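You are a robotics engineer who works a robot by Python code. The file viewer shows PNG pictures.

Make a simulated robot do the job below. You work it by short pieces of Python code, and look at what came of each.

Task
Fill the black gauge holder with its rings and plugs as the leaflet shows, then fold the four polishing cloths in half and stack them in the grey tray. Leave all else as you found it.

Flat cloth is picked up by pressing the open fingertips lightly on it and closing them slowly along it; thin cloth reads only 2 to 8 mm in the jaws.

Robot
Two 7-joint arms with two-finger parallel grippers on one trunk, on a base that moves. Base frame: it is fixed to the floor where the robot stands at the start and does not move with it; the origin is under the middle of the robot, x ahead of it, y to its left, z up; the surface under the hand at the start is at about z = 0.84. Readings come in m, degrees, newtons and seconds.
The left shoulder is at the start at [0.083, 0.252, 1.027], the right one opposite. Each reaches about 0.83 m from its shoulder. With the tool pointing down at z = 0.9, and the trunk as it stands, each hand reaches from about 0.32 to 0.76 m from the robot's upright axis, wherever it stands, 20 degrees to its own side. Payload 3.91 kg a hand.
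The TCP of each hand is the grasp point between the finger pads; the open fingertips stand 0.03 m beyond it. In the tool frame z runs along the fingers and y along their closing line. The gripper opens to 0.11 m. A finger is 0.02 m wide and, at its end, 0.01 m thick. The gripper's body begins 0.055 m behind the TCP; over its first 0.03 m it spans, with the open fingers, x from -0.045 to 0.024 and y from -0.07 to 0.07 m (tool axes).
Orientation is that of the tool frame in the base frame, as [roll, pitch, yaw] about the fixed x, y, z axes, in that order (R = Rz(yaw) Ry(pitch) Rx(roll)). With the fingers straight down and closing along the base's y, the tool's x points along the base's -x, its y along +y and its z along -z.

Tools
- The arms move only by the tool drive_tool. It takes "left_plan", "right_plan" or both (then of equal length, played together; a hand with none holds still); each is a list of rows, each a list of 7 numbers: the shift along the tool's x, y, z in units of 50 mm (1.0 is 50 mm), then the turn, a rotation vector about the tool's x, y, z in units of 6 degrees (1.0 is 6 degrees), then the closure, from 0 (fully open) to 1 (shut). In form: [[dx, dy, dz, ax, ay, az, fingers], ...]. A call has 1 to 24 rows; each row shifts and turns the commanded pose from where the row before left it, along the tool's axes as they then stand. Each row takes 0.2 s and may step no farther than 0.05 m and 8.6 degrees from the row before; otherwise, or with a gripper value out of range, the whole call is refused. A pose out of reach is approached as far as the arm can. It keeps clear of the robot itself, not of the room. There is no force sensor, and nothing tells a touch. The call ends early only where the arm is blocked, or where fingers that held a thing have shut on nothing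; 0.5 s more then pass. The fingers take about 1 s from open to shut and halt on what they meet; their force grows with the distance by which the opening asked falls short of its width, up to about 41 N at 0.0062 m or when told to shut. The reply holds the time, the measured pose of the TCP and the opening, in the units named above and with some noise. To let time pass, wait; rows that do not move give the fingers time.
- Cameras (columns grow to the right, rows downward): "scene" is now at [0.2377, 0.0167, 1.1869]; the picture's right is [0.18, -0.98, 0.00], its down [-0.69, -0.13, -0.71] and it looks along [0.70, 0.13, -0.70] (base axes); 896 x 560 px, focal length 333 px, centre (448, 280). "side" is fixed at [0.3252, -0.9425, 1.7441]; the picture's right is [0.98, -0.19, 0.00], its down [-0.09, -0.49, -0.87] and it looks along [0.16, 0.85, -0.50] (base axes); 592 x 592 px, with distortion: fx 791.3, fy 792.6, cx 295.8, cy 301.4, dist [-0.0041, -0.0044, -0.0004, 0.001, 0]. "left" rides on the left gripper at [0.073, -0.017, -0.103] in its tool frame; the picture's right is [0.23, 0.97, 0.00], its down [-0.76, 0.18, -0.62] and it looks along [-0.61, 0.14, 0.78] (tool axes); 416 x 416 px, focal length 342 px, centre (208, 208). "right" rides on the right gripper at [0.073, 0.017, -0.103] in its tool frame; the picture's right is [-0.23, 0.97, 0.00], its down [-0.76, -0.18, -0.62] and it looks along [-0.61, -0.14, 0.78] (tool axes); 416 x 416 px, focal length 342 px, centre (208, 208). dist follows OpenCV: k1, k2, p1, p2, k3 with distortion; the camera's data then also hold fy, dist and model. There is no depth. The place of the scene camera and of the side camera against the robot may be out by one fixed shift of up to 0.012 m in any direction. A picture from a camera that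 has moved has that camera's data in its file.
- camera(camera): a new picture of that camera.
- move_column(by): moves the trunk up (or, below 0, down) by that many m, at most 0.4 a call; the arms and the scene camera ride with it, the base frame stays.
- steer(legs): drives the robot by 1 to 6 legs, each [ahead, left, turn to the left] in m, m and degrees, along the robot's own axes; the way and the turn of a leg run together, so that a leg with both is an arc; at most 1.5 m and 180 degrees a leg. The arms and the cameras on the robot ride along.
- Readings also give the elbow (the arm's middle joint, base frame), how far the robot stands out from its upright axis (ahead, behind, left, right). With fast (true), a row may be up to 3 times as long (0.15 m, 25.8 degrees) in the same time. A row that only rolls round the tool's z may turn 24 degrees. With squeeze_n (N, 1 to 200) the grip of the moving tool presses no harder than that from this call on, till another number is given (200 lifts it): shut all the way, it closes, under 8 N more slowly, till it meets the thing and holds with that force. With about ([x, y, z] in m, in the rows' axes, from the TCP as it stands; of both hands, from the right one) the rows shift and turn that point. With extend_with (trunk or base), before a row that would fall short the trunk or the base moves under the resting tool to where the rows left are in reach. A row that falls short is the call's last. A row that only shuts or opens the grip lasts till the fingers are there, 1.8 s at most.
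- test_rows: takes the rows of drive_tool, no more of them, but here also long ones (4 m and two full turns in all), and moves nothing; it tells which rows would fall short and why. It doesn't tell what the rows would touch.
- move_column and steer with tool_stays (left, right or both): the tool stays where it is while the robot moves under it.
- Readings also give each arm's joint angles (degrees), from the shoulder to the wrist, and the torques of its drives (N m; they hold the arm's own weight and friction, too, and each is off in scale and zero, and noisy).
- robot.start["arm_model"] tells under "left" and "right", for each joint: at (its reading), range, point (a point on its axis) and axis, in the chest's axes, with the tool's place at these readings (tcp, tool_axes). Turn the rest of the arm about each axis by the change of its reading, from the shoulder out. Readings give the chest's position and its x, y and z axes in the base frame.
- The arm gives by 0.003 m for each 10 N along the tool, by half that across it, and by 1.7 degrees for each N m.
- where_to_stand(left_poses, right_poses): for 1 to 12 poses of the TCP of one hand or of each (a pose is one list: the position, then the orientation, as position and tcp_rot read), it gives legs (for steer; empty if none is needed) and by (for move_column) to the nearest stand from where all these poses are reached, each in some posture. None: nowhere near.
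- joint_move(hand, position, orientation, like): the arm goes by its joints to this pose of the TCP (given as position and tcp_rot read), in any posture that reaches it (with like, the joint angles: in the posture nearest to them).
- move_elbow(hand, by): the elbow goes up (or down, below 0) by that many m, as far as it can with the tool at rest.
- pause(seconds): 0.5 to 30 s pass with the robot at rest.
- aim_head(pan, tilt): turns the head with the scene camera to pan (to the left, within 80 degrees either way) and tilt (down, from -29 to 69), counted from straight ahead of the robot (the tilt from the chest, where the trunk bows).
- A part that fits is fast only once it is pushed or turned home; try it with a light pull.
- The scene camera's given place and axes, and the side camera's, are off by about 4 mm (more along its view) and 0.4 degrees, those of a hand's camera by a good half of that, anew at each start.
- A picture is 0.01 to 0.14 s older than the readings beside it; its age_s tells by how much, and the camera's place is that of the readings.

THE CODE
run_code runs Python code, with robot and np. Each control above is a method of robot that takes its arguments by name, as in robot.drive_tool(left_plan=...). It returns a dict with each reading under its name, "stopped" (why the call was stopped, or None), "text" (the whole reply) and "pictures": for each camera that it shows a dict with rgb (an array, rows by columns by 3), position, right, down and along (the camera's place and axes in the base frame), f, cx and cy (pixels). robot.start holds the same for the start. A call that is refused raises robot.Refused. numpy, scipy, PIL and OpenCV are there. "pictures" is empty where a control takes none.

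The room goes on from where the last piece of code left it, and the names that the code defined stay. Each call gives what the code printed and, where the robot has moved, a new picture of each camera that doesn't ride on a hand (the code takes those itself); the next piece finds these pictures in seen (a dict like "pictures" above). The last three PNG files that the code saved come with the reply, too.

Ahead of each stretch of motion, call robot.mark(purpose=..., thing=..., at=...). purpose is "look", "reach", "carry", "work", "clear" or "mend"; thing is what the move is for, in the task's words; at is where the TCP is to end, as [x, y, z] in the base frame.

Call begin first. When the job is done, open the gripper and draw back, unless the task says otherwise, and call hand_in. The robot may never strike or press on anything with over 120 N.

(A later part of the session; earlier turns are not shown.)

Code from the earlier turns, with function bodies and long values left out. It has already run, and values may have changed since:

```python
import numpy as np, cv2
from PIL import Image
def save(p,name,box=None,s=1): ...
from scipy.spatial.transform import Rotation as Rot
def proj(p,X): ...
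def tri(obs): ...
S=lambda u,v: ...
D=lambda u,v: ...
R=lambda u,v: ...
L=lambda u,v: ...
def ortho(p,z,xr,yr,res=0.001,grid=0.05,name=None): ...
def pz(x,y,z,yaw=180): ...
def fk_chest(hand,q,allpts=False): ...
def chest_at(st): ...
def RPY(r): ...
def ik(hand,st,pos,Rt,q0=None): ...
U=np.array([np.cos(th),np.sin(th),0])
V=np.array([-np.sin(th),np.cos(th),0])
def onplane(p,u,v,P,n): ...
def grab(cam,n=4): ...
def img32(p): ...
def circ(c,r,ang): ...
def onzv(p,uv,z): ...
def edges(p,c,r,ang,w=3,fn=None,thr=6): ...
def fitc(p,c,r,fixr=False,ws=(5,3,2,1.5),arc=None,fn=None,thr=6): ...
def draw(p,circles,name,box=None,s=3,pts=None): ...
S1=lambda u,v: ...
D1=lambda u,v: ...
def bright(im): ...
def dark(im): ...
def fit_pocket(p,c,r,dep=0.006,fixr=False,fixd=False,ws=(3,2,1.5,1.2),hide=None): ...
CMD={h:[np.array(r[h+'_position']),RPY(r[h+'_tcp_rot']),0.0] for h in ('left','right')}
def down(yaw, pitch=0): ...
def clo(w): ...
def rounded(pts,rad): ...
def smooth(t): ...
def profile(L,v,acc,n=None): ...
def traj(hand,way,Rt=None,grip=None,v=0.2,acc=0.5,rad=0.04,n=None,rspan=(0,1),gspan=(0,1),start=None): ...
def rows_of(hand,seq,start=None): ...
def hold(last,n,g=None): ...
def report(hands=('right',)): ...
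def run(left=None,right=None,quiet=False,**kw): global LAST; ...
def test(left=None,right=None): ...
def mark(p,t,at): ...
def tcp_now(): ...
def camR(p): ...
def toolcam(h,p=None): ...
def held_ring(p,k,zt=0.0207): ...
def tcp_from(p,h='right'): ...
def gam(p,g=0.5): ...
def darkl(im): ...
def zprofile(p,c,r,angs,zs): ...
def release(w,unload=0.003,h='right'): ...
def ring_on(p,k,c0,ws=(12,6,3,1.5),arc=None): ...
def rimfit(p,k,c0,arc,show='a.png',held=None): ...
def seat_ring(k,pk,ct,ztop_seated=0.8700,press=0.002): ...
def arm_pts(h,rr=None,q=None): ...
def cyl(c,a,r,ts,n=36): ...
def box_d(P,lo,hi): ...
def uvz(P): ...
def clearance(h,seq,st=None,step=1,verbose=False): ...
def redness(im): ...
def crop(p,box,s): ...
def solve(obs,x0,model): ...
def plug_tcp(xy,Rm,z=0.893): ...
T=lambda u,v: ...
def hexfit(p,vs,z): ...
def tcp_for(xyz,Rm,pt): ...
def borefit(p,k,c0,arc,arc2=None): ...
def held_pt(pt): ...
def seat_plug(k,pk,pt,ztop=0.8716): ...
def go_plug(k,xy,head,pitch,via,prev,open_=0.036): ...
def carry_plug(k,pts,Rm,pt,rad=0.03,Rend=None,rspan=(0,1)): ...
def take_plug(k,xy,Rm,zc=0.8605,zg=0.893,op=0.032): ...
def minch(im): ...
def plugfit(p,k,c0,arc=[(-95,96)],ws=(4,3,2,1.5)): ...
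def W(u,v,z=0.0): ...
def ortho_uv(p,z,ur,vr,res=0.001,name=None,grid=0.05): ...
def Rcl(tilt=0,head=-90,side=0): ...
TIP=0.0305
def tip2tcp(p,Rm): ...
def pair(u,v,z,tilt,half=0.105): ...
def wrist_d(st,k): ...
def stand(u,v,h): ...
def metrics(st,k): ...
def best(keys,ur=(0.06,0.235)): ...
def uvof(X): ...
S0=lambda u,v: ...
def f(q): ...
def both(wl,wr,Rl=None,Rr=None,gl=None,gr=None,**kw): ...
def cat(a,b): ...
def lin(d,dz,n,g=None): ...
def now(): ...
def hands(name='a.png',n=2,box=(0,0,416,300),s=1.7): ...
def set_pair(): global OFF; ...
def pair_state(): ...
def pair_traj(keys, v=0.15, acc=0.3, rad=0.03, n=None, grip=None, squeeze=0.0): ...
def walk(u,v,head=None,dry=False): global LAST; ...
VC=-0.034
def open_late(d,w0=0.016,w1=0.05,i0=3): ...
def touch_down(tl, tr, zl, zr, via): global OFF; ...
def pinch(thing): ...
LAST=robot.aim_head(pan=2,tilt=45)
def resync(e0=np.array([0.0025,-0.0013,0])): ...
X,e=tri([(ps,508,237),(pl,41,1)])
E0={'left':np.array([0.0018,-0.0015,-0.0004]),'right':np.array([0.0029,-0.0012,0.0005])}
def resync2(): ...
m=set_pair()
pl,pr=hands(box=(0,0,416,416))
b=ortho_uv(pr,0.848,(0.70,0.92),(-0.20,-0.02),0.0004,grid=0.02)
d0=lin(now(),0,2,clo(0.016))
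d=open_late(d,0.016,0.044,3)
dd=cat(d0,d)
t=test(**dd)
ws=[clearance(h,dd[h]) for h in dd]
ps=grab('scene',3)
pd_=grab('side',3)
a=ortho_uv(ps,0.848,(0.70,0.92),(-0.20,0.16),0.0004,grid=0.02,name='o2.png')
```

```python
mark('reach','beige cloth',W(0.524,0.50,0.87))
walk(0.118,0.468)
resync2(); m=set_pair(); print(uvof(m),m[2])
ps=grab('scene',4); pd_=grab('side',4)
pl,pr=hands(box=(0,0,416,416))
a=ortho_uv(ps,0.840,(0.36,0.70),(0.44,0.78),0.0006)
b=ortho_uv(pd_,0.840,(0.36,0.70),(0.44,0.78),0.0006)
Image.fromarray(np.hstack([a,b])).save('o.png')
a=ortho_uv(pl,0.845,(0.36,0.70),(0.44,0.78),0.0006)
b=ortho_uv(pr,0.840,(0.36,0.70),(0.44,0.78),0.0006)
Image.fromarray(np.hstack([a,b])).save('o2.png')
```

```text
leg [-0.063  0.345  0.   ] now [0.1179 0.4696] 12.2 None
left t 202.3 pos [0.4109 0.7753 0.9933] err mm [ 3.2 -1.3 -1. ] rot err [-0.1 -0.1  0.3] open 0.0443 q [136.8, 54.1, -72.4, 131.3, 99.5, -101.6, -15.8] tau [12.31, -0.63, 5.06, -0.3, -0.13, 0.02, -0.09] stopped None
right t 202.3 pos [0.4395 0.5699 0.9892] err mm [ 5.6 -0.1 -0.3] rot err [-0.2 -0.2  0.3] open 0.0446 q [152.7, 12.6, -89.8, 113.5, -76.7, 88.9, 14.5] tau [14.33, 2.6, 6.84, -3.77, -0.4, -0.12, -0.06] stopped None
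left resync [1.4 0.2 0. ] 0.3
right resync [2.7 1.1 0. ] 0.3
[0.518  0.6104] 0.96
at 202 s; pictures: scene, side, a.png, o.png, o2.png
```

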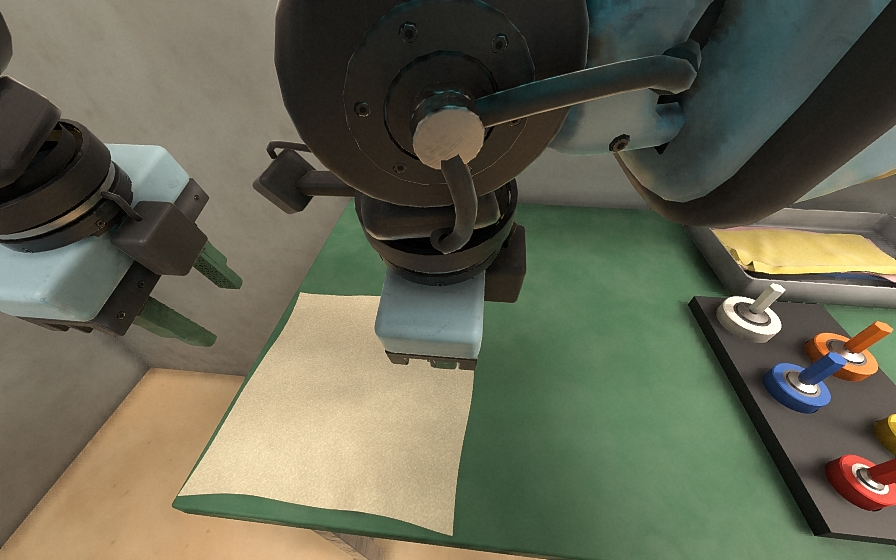

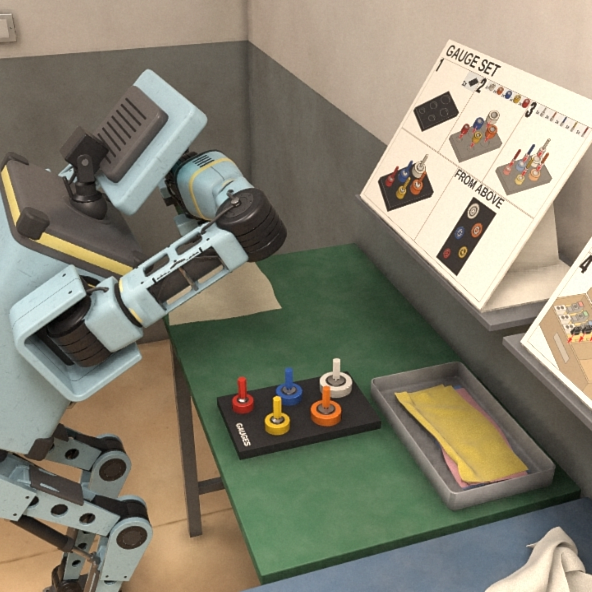

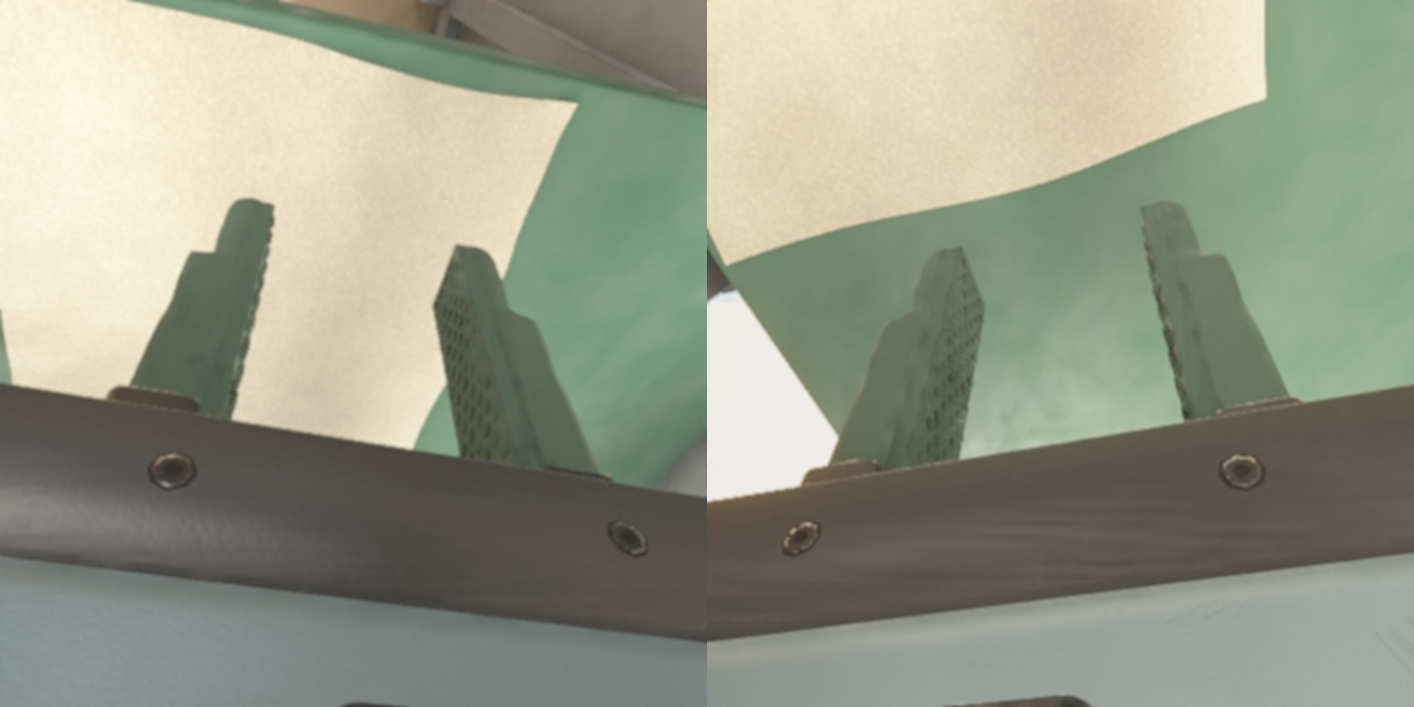

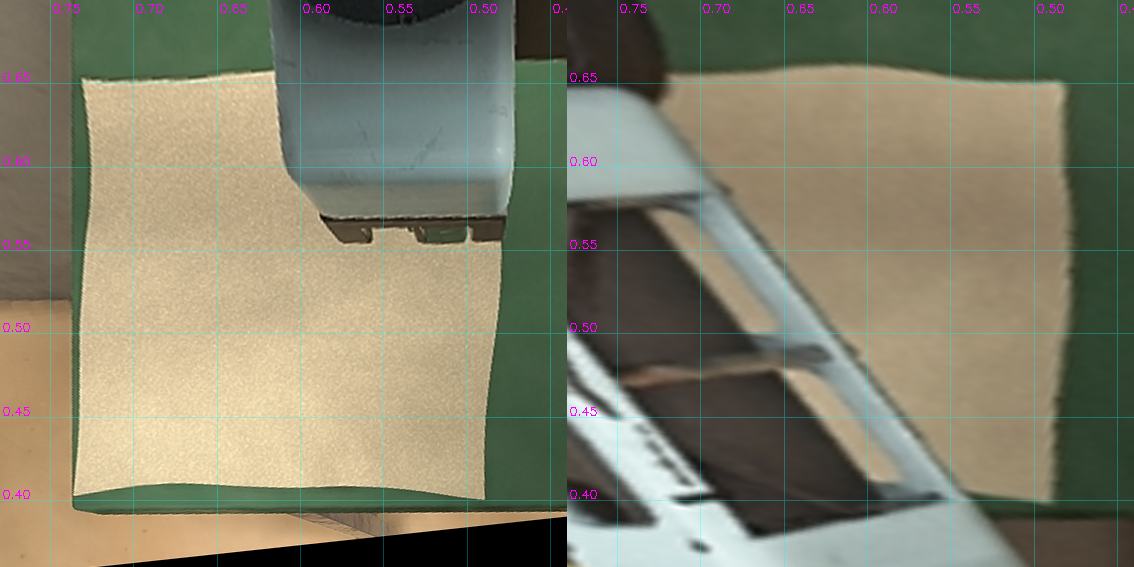

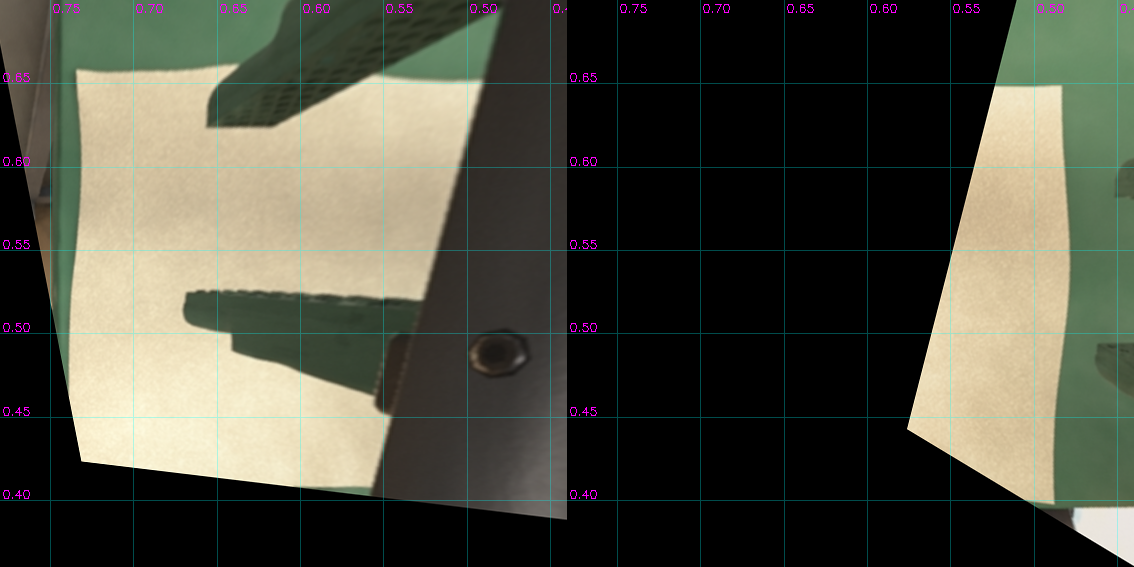

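```python
mark('reach','beige cloth',W(0.524,0.4985,0.87))
touch_down((0.534,0.712),(0.524,0.4985),0.8720,0.8672,[(-0.001,0.04,3)])
ps=grab('scene',4); pd_=grab('side',4)
pl,pr=hands()
a=ortho_uv(ps,0.840,(0.36,0.70),(0.44,0.78),0.0006)
b=ortho_uv(pd_,0.840,(0.36,0.70),(0.44,0.78),0.0006)
Image.fromarray(np.hstack([a,b])).save('o.png')
for h in ('left','right'): print(h,uvof(np.array(LAST[h+'_position'])),LAST[h+'_position'][2],uvof(CMD[h][0]), RPY(LAST[h+'_tcp_rot'])[2,1])
```

```text
every row is in reach
left {'shelf': (0.4463, 2), 'wall': (0.3234, 10), 'table': (0.088, 10), 'ikerr': (-0.0, 10)} q end [123.  52. -82. 124.  93. -96. -22.]
right {'shelf': (0.11, 5), 'wall': (0.308, 10), 'table': (0.0832, 10), 'ikerr': (-0.0, 10)} q end [138.  14. -98. 112. -80.  81.  10.]
left t 204.7 pos [0.4327 0.7775 0.874 ] err mm [ 2.1 -1.9  2. ] rot err [-0.  -0.4  0.2] open 0.0443 q [122.8, 51.6, -81.7, 123.8, 93.0, -96.3, -21.7] tau [10.88, 1.14, 3.85, 2.02, 0.25, 0.3, -0.06] stopped None
right t 204.7 pos [0.4522 0.5652 0.8706] err mm [ 3.6 -1.   3.4] rot err [-0.2 -0.3  0. ] open 0.0443 q [137.0, 14.2, -97.3, 110.5, -79.9, 82.2, 9.0] tau [13.14, -0.41, 5.34, -1.48, -0.07, -0.33, -0.16] stopped None
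left [0.5342 0.7116] 0.874 [0.5324 0.7137] 0.006981249664896889
right [0.5247 0.4986] 0.8706 [0.5213 0.5001] 0.005235931932136362
at 205 s; pictures: scene, side, a.png, o.png
```

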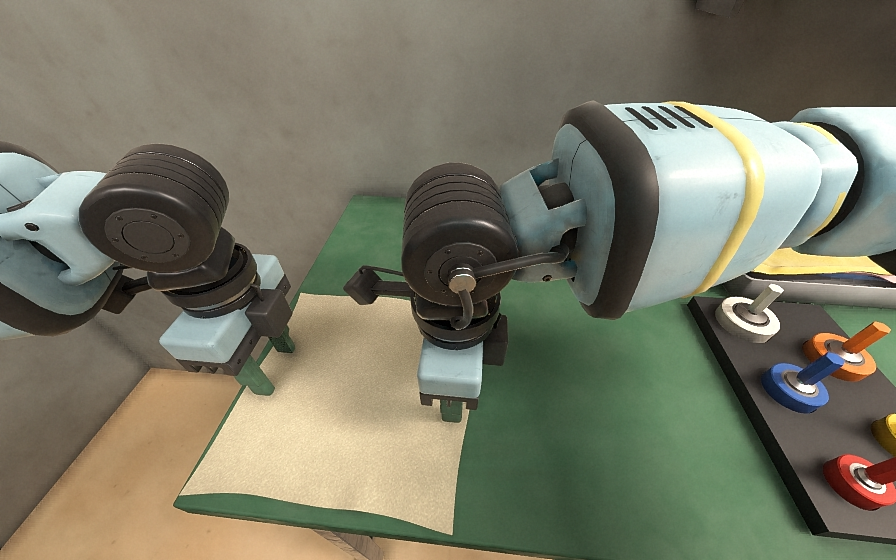

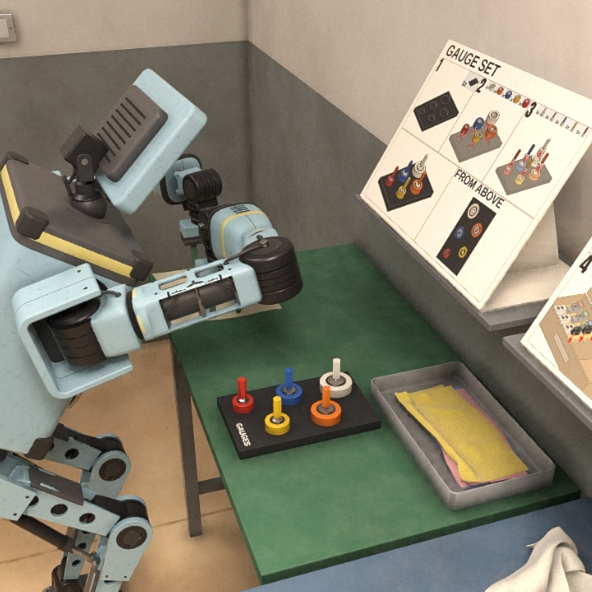

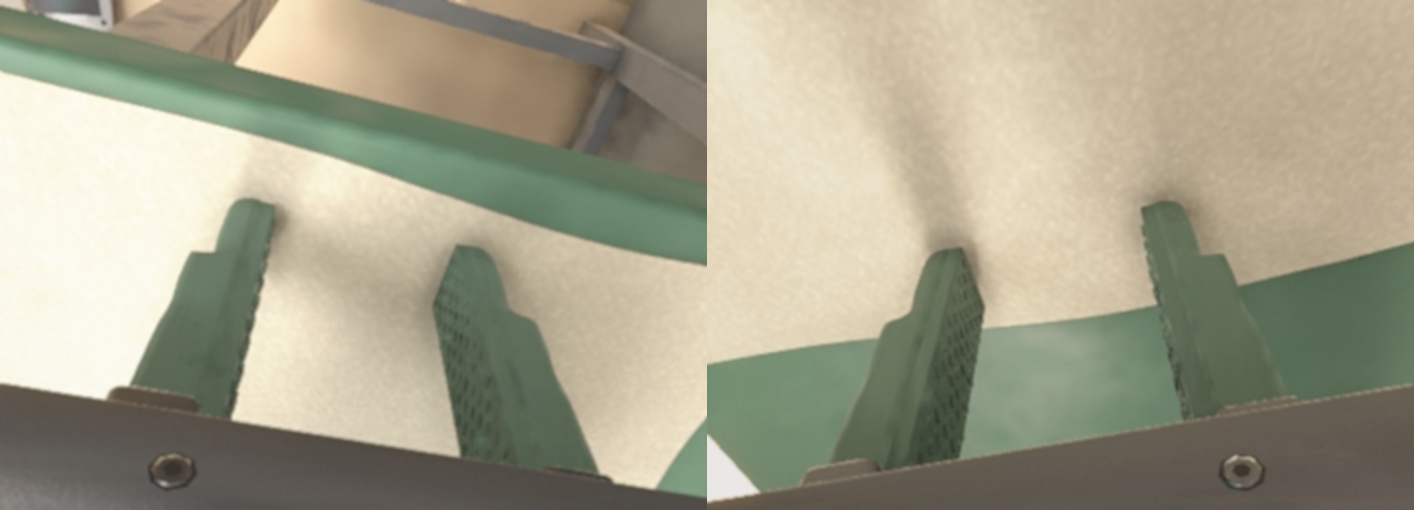

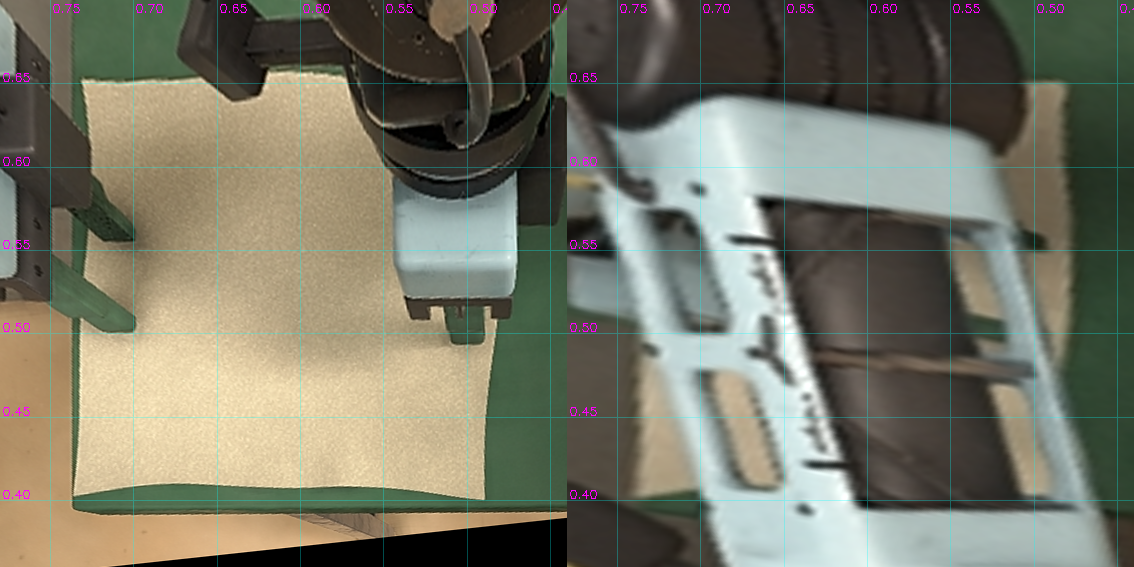

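```python
pinch('beige cloth')
ps=grab('scene',4); pd_=grab('side',4)
pl,pr=hands()
a=ortho_uv(ps,0.840,(0.36,0.70),(0.44,0.78),0.0006)
b=ortho_uv(pd_,0.840,(0.36,0.70),(0.44,0.78),0.0006)
Image.fromarray(np.hstack([a,b])).save('o.png')
```

```text
left t 208.5 pos [0.4315 0.7772 0.874 ] err mm [ 0.9 -2.2  2. ] rot err [ 0.2 -0.4  0.2] open 0.0019 q [122.7, 51.6, -81.6, 124.0, 93.0, -96.5, -21.5] tau [11.93, 1.03, 4.6, 1.3, -0.31, 0.31, -0.16] stopped None
right t 208.5 pos [0.4513 0.5648 0.8703] err mm [ 2.7 -1.4  3.1] rot err [-0.2 -0.2 -0.1] open 0.0019 q [136.9, 14.2, -97.2, 110.6, -79.9, 82.2, 9.2] tau [13.89, 0.98, 5.9, -1.6, -0.23, -0.27, -0.15] stopped None
at 209 s; pictures: scene, side, a.png, o.png
```

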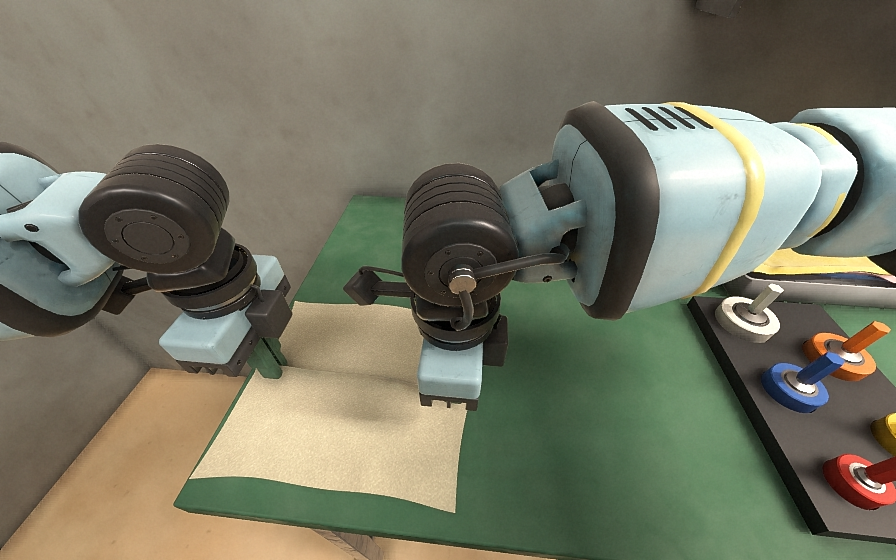

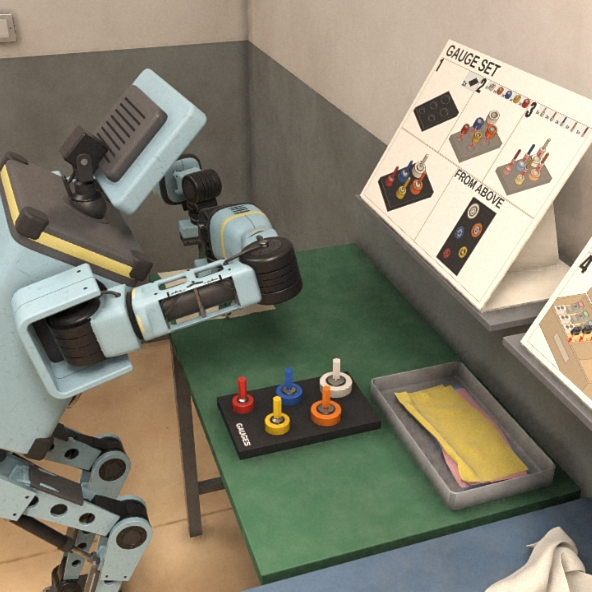

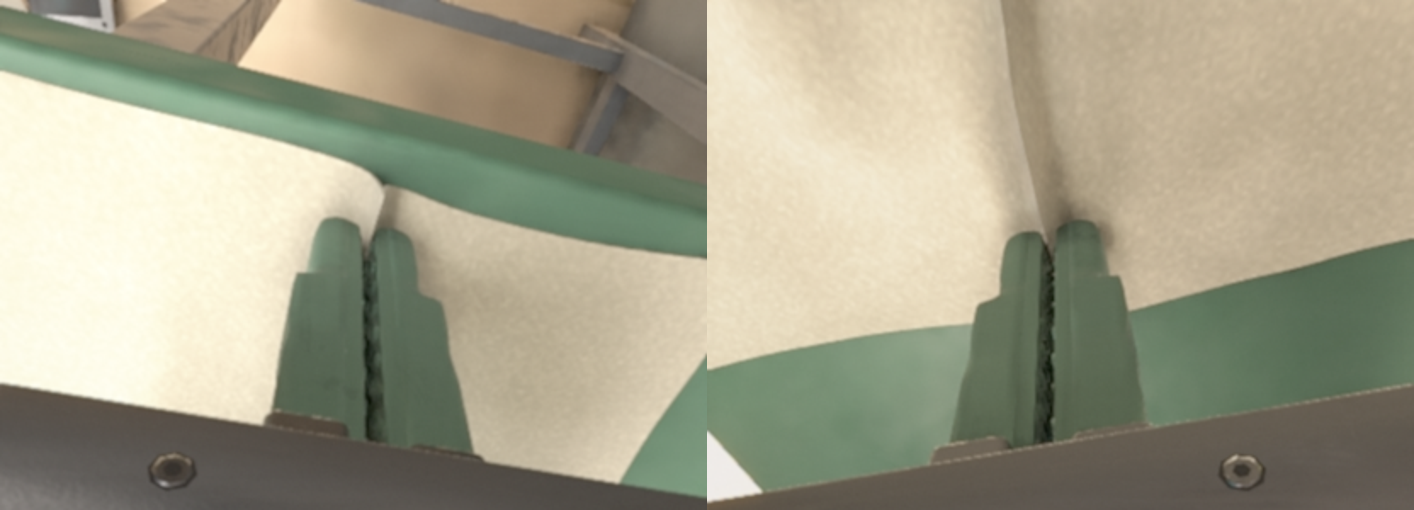

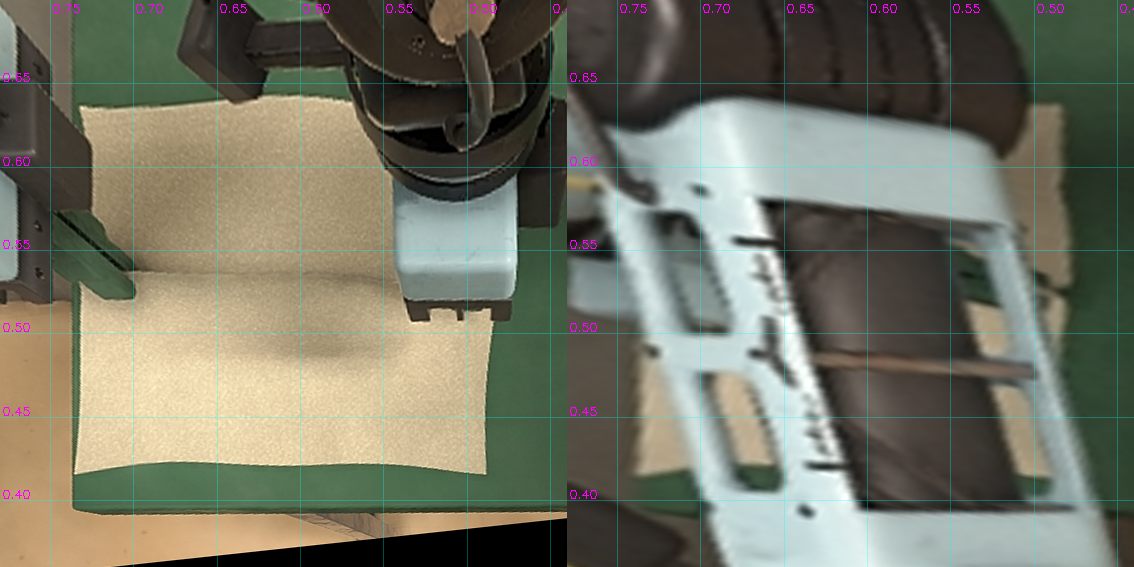

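```python
m=set_pair(); u0,v0=m@U,m@V; print(m,u0,v0,{h:(OFF[h]@U,OFF[h]@V,OFF[h][2]) for h in OFF})
keys=[(u0,v0,0.853,2),(u0+0.002,v0,0.89,12),(u0+0.012,v0,0.965,27),(u0+0.08,v0,1.0,45),(0.70,v0,1.002,63)]
d=pair_traj(keys,v=0.14,rad=0.03,squeeze=0.002); print(len(d['left']))
n=len(d['left'])
for i,s_ in enumerate(d['left']): s_[0]=s_[0]-U*(OFF['left']@U-0.004)*np.clip((i-7)/6,0,1)
t=test(**d)
ws=[clearance(h,d[h]) for h in d]
assert all(w['shelf'][0]>0.012 for w in ws) and 'every row' in t
mark('work','beige cloth',d['right'][-1][0])
run(**d)
ps=grab('scene',3); pd_=grab('side',3)
save(pd_,'sd.png',(200,180,400,380),4.5)
pl,pr=hands(box=(0,0,416,416))
print(walk(0.203,0.136,dry=True))
```

```text
[0.4341 0.672  0.8367] 0.5212896899495539 0.6069064411798569 {'left': (np.float64(0.011130537296248903), np.float64(0.10682396861123179), np.float64(0.0048000000000000265)), 'right': (np.float64(-1.2692162098125395e-17), np.float64(-0.1068239686112318), np.float64(0.0))}
15
every row is in reach
left {'shelf': (0.4169, 14), 'wall': (0.2699, 14), 'table': (0.0923, 0), 'ikerr': (-0.0, 14)} q end [128.  53. -78. 128.  41. -79. -17.]
right {'shelf': (0.11, 1), 'wall': (0.2739, 14), 'table': (0.0875, 0), 'ikerr': (-0.0, 14)} q end [ 157.   12. -108.  113. -126.   86.   21.]
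left t 211.9 pos [0.576  0.797  1.0198] err mm [ 2.2 -1.  -0.8] rot err [-0.2 -0.1  0.1] open 0.0019 q [128.1, 52.8, -79.0, 127.4, 40.8, -78.4, -17.1] tau [13.7, 1.35, 6.6, 0.86, -0.66, 0.29, -0.17] stopped None
right t 211.9 pos [0.6015 0.5869 1.0159] err mm [ 2.9 -0.9  0.1] rot err [-0.3 -0.3  0. ] open 0.0019 q [151.5, 12.6, -103.5, 112.2, -129.5, 89.6, 17.1] tau [15.44, 1.82, 7.65, -3.44, -0.86, 0.23, -0.11] stopped None
left {'shelf': (0.0849, 0), 'wall': (0.1849, 0), 'table': (0.1323, 0), 'ikerr': (-0.0, 0)} q end [128.  53. -79. 128.  41. -79. -17.]
right {'shelf': (0.0389, 0), 'wall': (0.1889, 0), 'table': (0.136, 0), 'ikerr': (-0.0, 0)} q end [ 152.   13. -103.  113. -129.   90.   18.]
[0.05920295552709637, -0.33928145322442843, 0.0]
at 213 s; pictures: scene, side, sd.png, a.png
```

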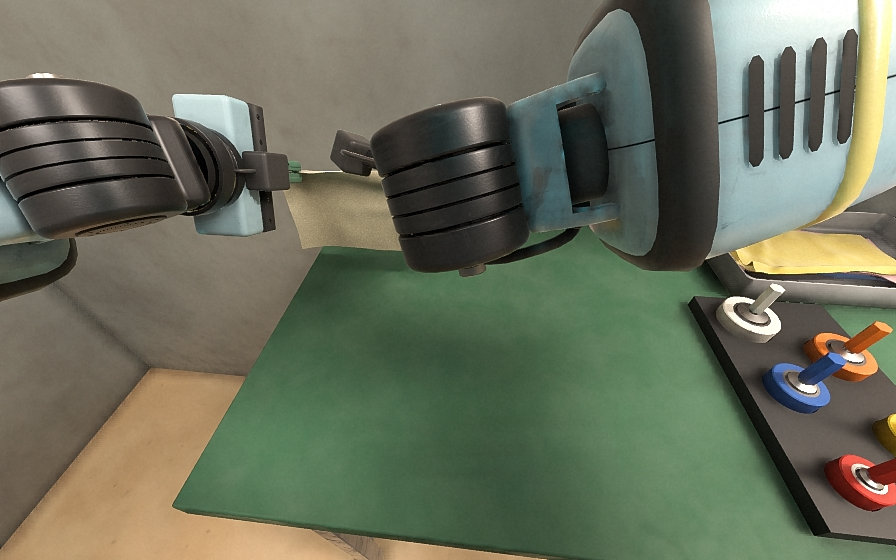

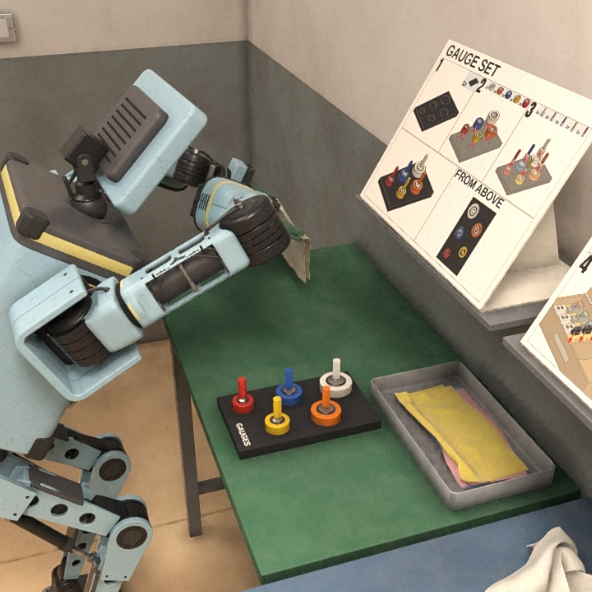

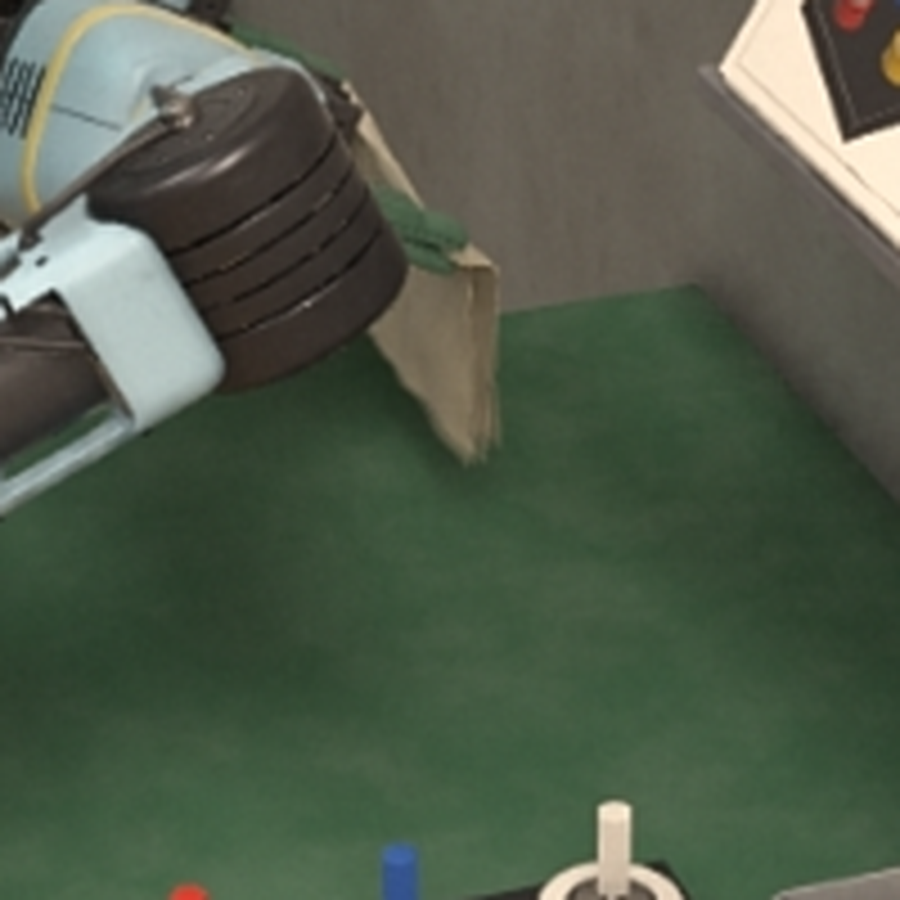

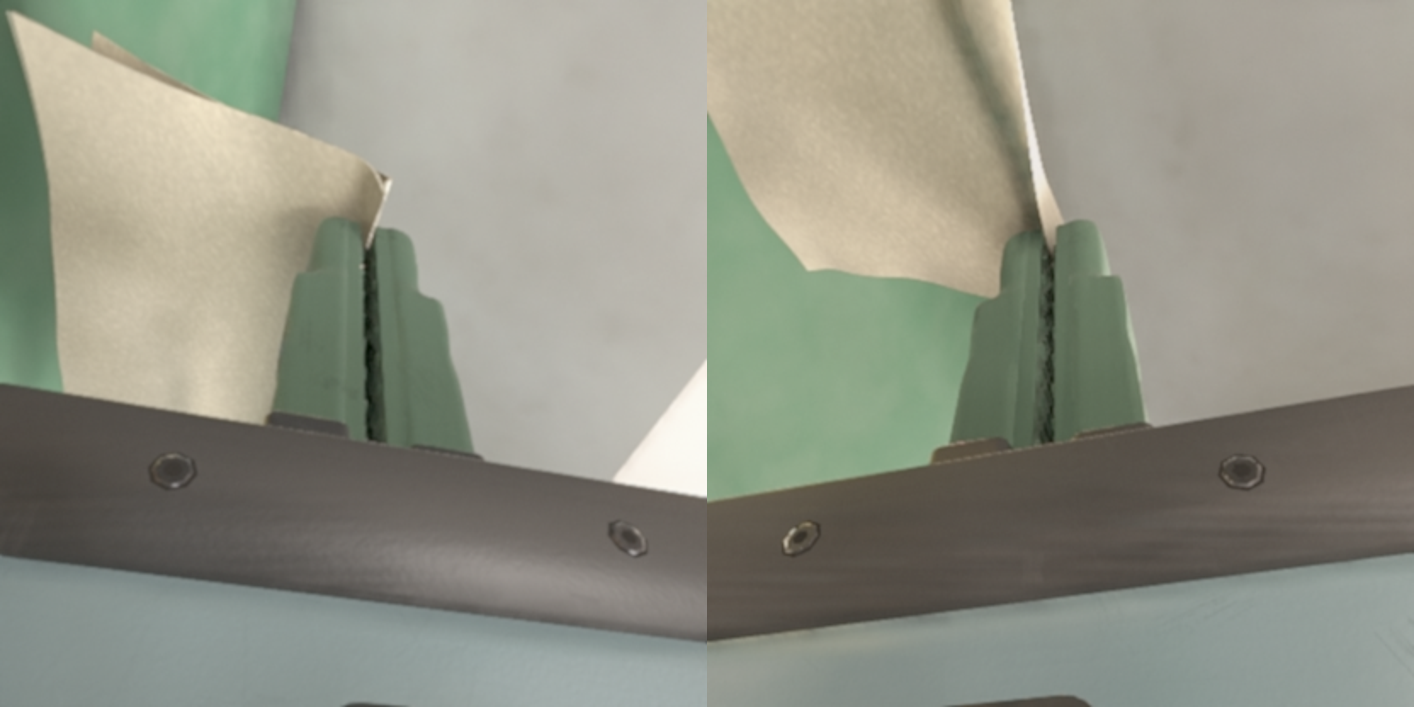

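```python
mark('carry','beige cloth',W(0.83,-0.14,0.99))
walk(0.202,0.137)
assert LAST['stopped'] is None
resync2(); m=set_pair(); print(uvof(m),m[2],{h:(OFF[h]@U,OFF[h]@V,OFF[h][2]) for h in OFF})
d=pair_traj([(0.835,0.03,1.002,65),(0.850,VC,0.995,65),(0.855,VC,0.977,61)],v=0.15,rad=0.02); print(len(d['left']))
t=test(**d)
ws=[clearance(h,d[h]) for h in d]
assert all(w['shelf'][0]>0.012 for w in ws) and 'every row' in t
run(**d)
ps=grab('scene',3); pd_=grab('side',3)
save(pd_,'sd.png',(330,280,592,530),3.5)
save(ps,'s.png',(470,150,780,350),3.5)
pl,pr=hands(box=(0,0,416,416))
```

```text
leg [ 0.058 -0.338  0.   ] now [0.2021 0.1307] 12.1 None
left t 217.1 pos [0.703  0.4757 1.0198] err mm [-0.8  3.1 -0.8] rot err [-0.2 -0.1  0.3] open 0.0019 q [128.1, 52.8, -78.9, 127.4, 40.9, -78.4, -17.1] tau [14.01, 1.47, 6.69, 0.88, -0.7, 0.29, -0.17] stopped None
right t 217.1 pos [0.7294 0.2654 1.0163] err mm [1.2 3.1 0.5] rot err [-0.3 -0.2  0.1] open 0.0019 q [151.5, 12.6, -103.4, 112.2, -129.4, 89.5, 17.0] tau [15.55, 1.74, 7.34, -3.68, -0.85, 0.28, -0.19] stopped None
left resync [-2.6  4.6  0. ] 0.3
right resync [-1.7  4.3  0. ] 0.1
[0.7831 0.2716] 1.002 {'left': (np.float64(0.0035156133397542897), np.float64(0.1060898972447974), np.float64(0.0048000000000001375)), 'right': (np.float64(1.3911246364971918e-17), np.float64(-0.10608989724479737), np.float64(0.0))}
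14
every row is in reach
left {'shelf': (0.0302, 5), 'wall': (0.1118, 13), 'table': (0.1197, 13), 'ikerr': (-0.0, 13)} q end [129.  -2. -85.  85.  34. -87.  -8.]
right {'shelf': (0.0353, 6), 'wall': (0.1153, 13), 'table': (0.1149, 13), 'ikerr': (-0.0, 13)} q end [ 155.   64. -116.  122. -137.   61.  -11.]
left t 220.6 pos [0.8165 0.182  0.9968] err mm [ 2.1 -2.3  0.2] rot err [-0.4 -0.1 -0. ] open 0.0019 q [128.0, -2.6, -83.9, 83.4, 32.8, -86.0, -9.1] tau [18.29, 1.79, 7.02, 1.42, -0.71, -0.04, -0.17] stopped None
right t 220.6 pos [ 0.8429 -0.0279  0.9942] err mm [ 3.2 -1.5  2.4] rot err [-0.4 -0.4  0.2] open 0.0019 q [147.8, 64.5, -107.3, 120.7, -137.4, 62.2, -15.2] tau [13.19, -3.94, 7.99, -2.27, -1.0, -0.11, -0.1] stopped None
at 221 s; pictures: scene, side, sd.png, s.png, a.png
```

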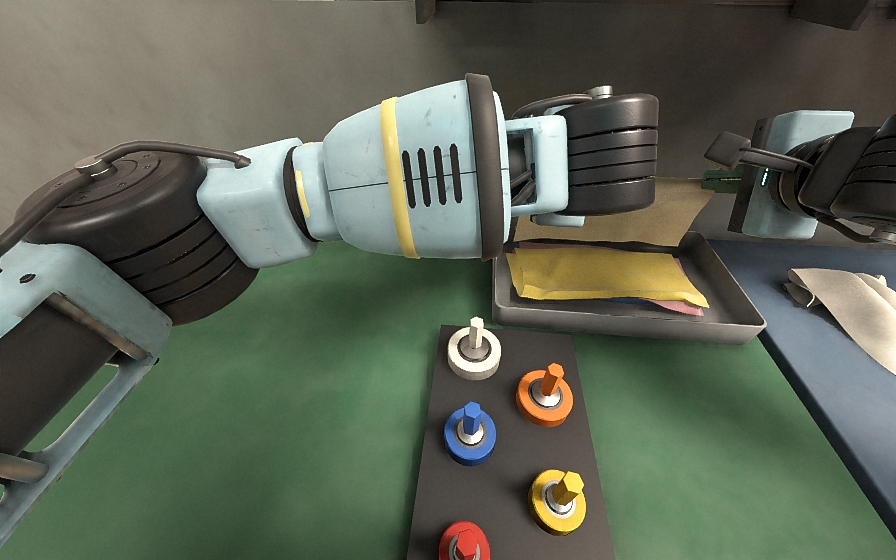

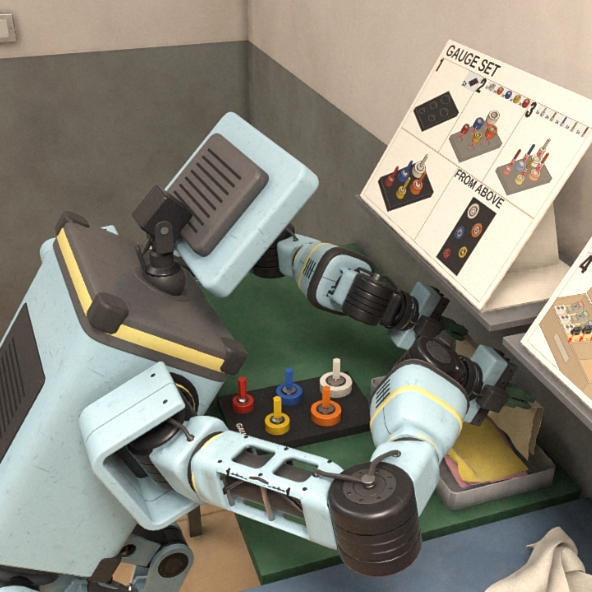

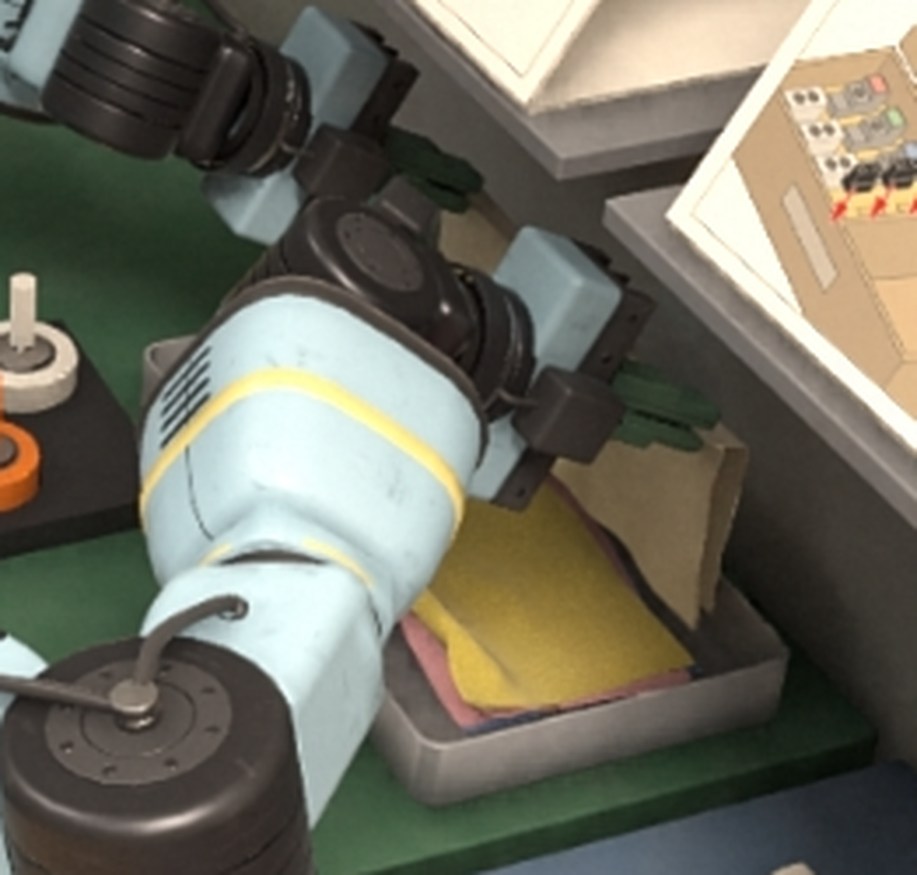

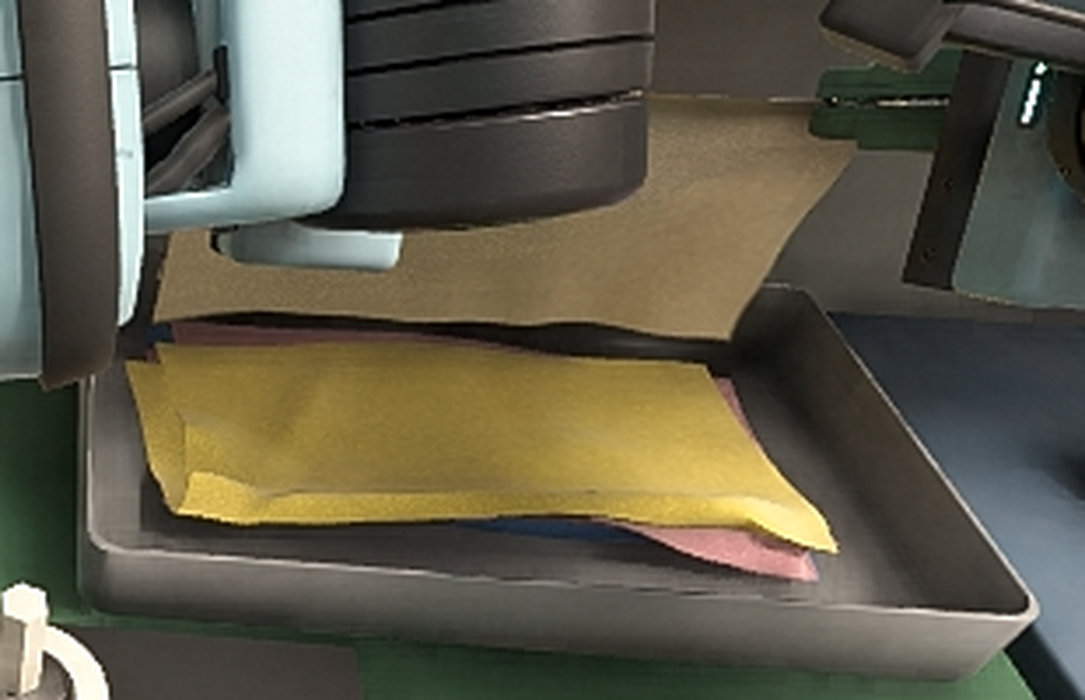

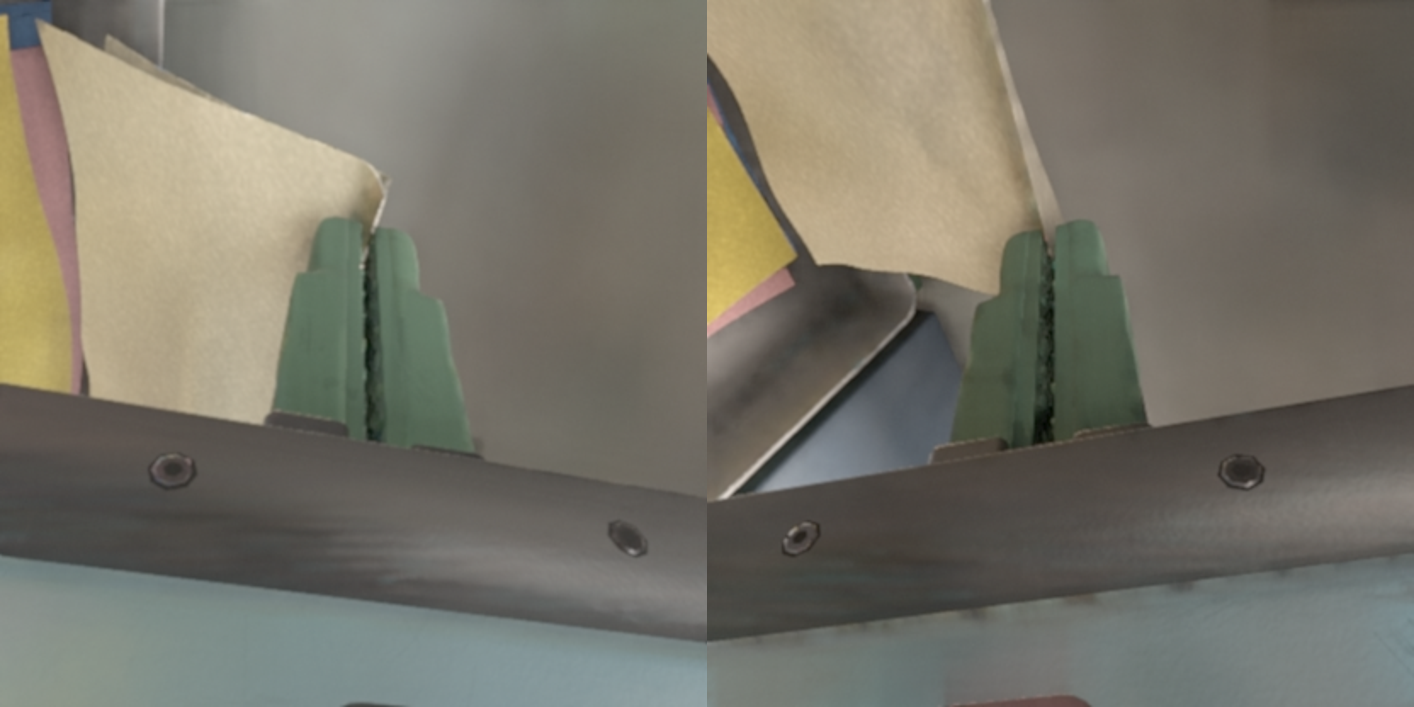

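```python
m=set_pair(); V2=VC+0.003
d=pair_traj([(0.851,V2,0.957,57),(0.826,V2,0.934,49),(0.790,V2,0.905,38),(0.752,V2,0.873,28)],v=0.10,rad=0.02); print(len(d['left']))
t=test(**d)
ws=[clearance(h,d[h]) for h in d]
assert all(w['shelf'][0]>0.012 for w in ws)
mark('work','beige cloth',d['right'][-1][0])
run(**d)
ps=grab('scene',3); pd_=grab('side',3)
save(pd_,'sd.png',(330,280,592,530),3.5)
pl,pr=hands(box=(0,0,416,416))
a=ortho_uv(pl,0.854,(0.70,0.92),(-0.02,0.16),0.0004,grid=0.02)
b=ortho_uv(pr,0.851,(0.70,0.92),(-0.20,-0.02),0.0004,grid=0.02)
Image.fromarray(np.hstack([a,b])).save('o.png')
```

```text
10
every row is in reach
left {'shelf': (0.0456, 0), 'wall': (0.1104, 1), 'table': (0.0801, 9), 'ikerr': (-0.0, 9)} q end [120.  -2. -77.  89.  57. -99. -10.]
right {'shelf': (0.0548, 0), 'wall': (0.1139, 1), 'table': (0.0753, 9), 'ikerr': (-0.0, 9)} q end [ 148.   66. -110.  125. -107.   74.  -23.]
left t 223.7 pos [0.7263 0.1731 0.9053] err mm [ 2.2 -1.9  0.6] rot err [-0.4 -0.2  0.2] open 0.0019 q [119.4, -2.4, -77.1, 87.7, 56.3, -98.5, -10.4] tau [16.97, 0.73, 6.0, 2.44, -0.39, -0.29, -0.16] stopped None
right t 223.7 pos [ 0.7529 -0.0373  0.9025] err mm [ 3.4 -1.6  2.6] rot err [-0.3 -0.2  0.1] open 0.0019 q [146.5, 65.5, -108.1, 124.0, -106.7, 74.1, -24.8] tau [12.37, -3.78, 7.57, -2.57, -0.64, 0.08, -0.13] stopped None
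at 224 s; pictures: scene, side, sd.png, a.png, o.png
```

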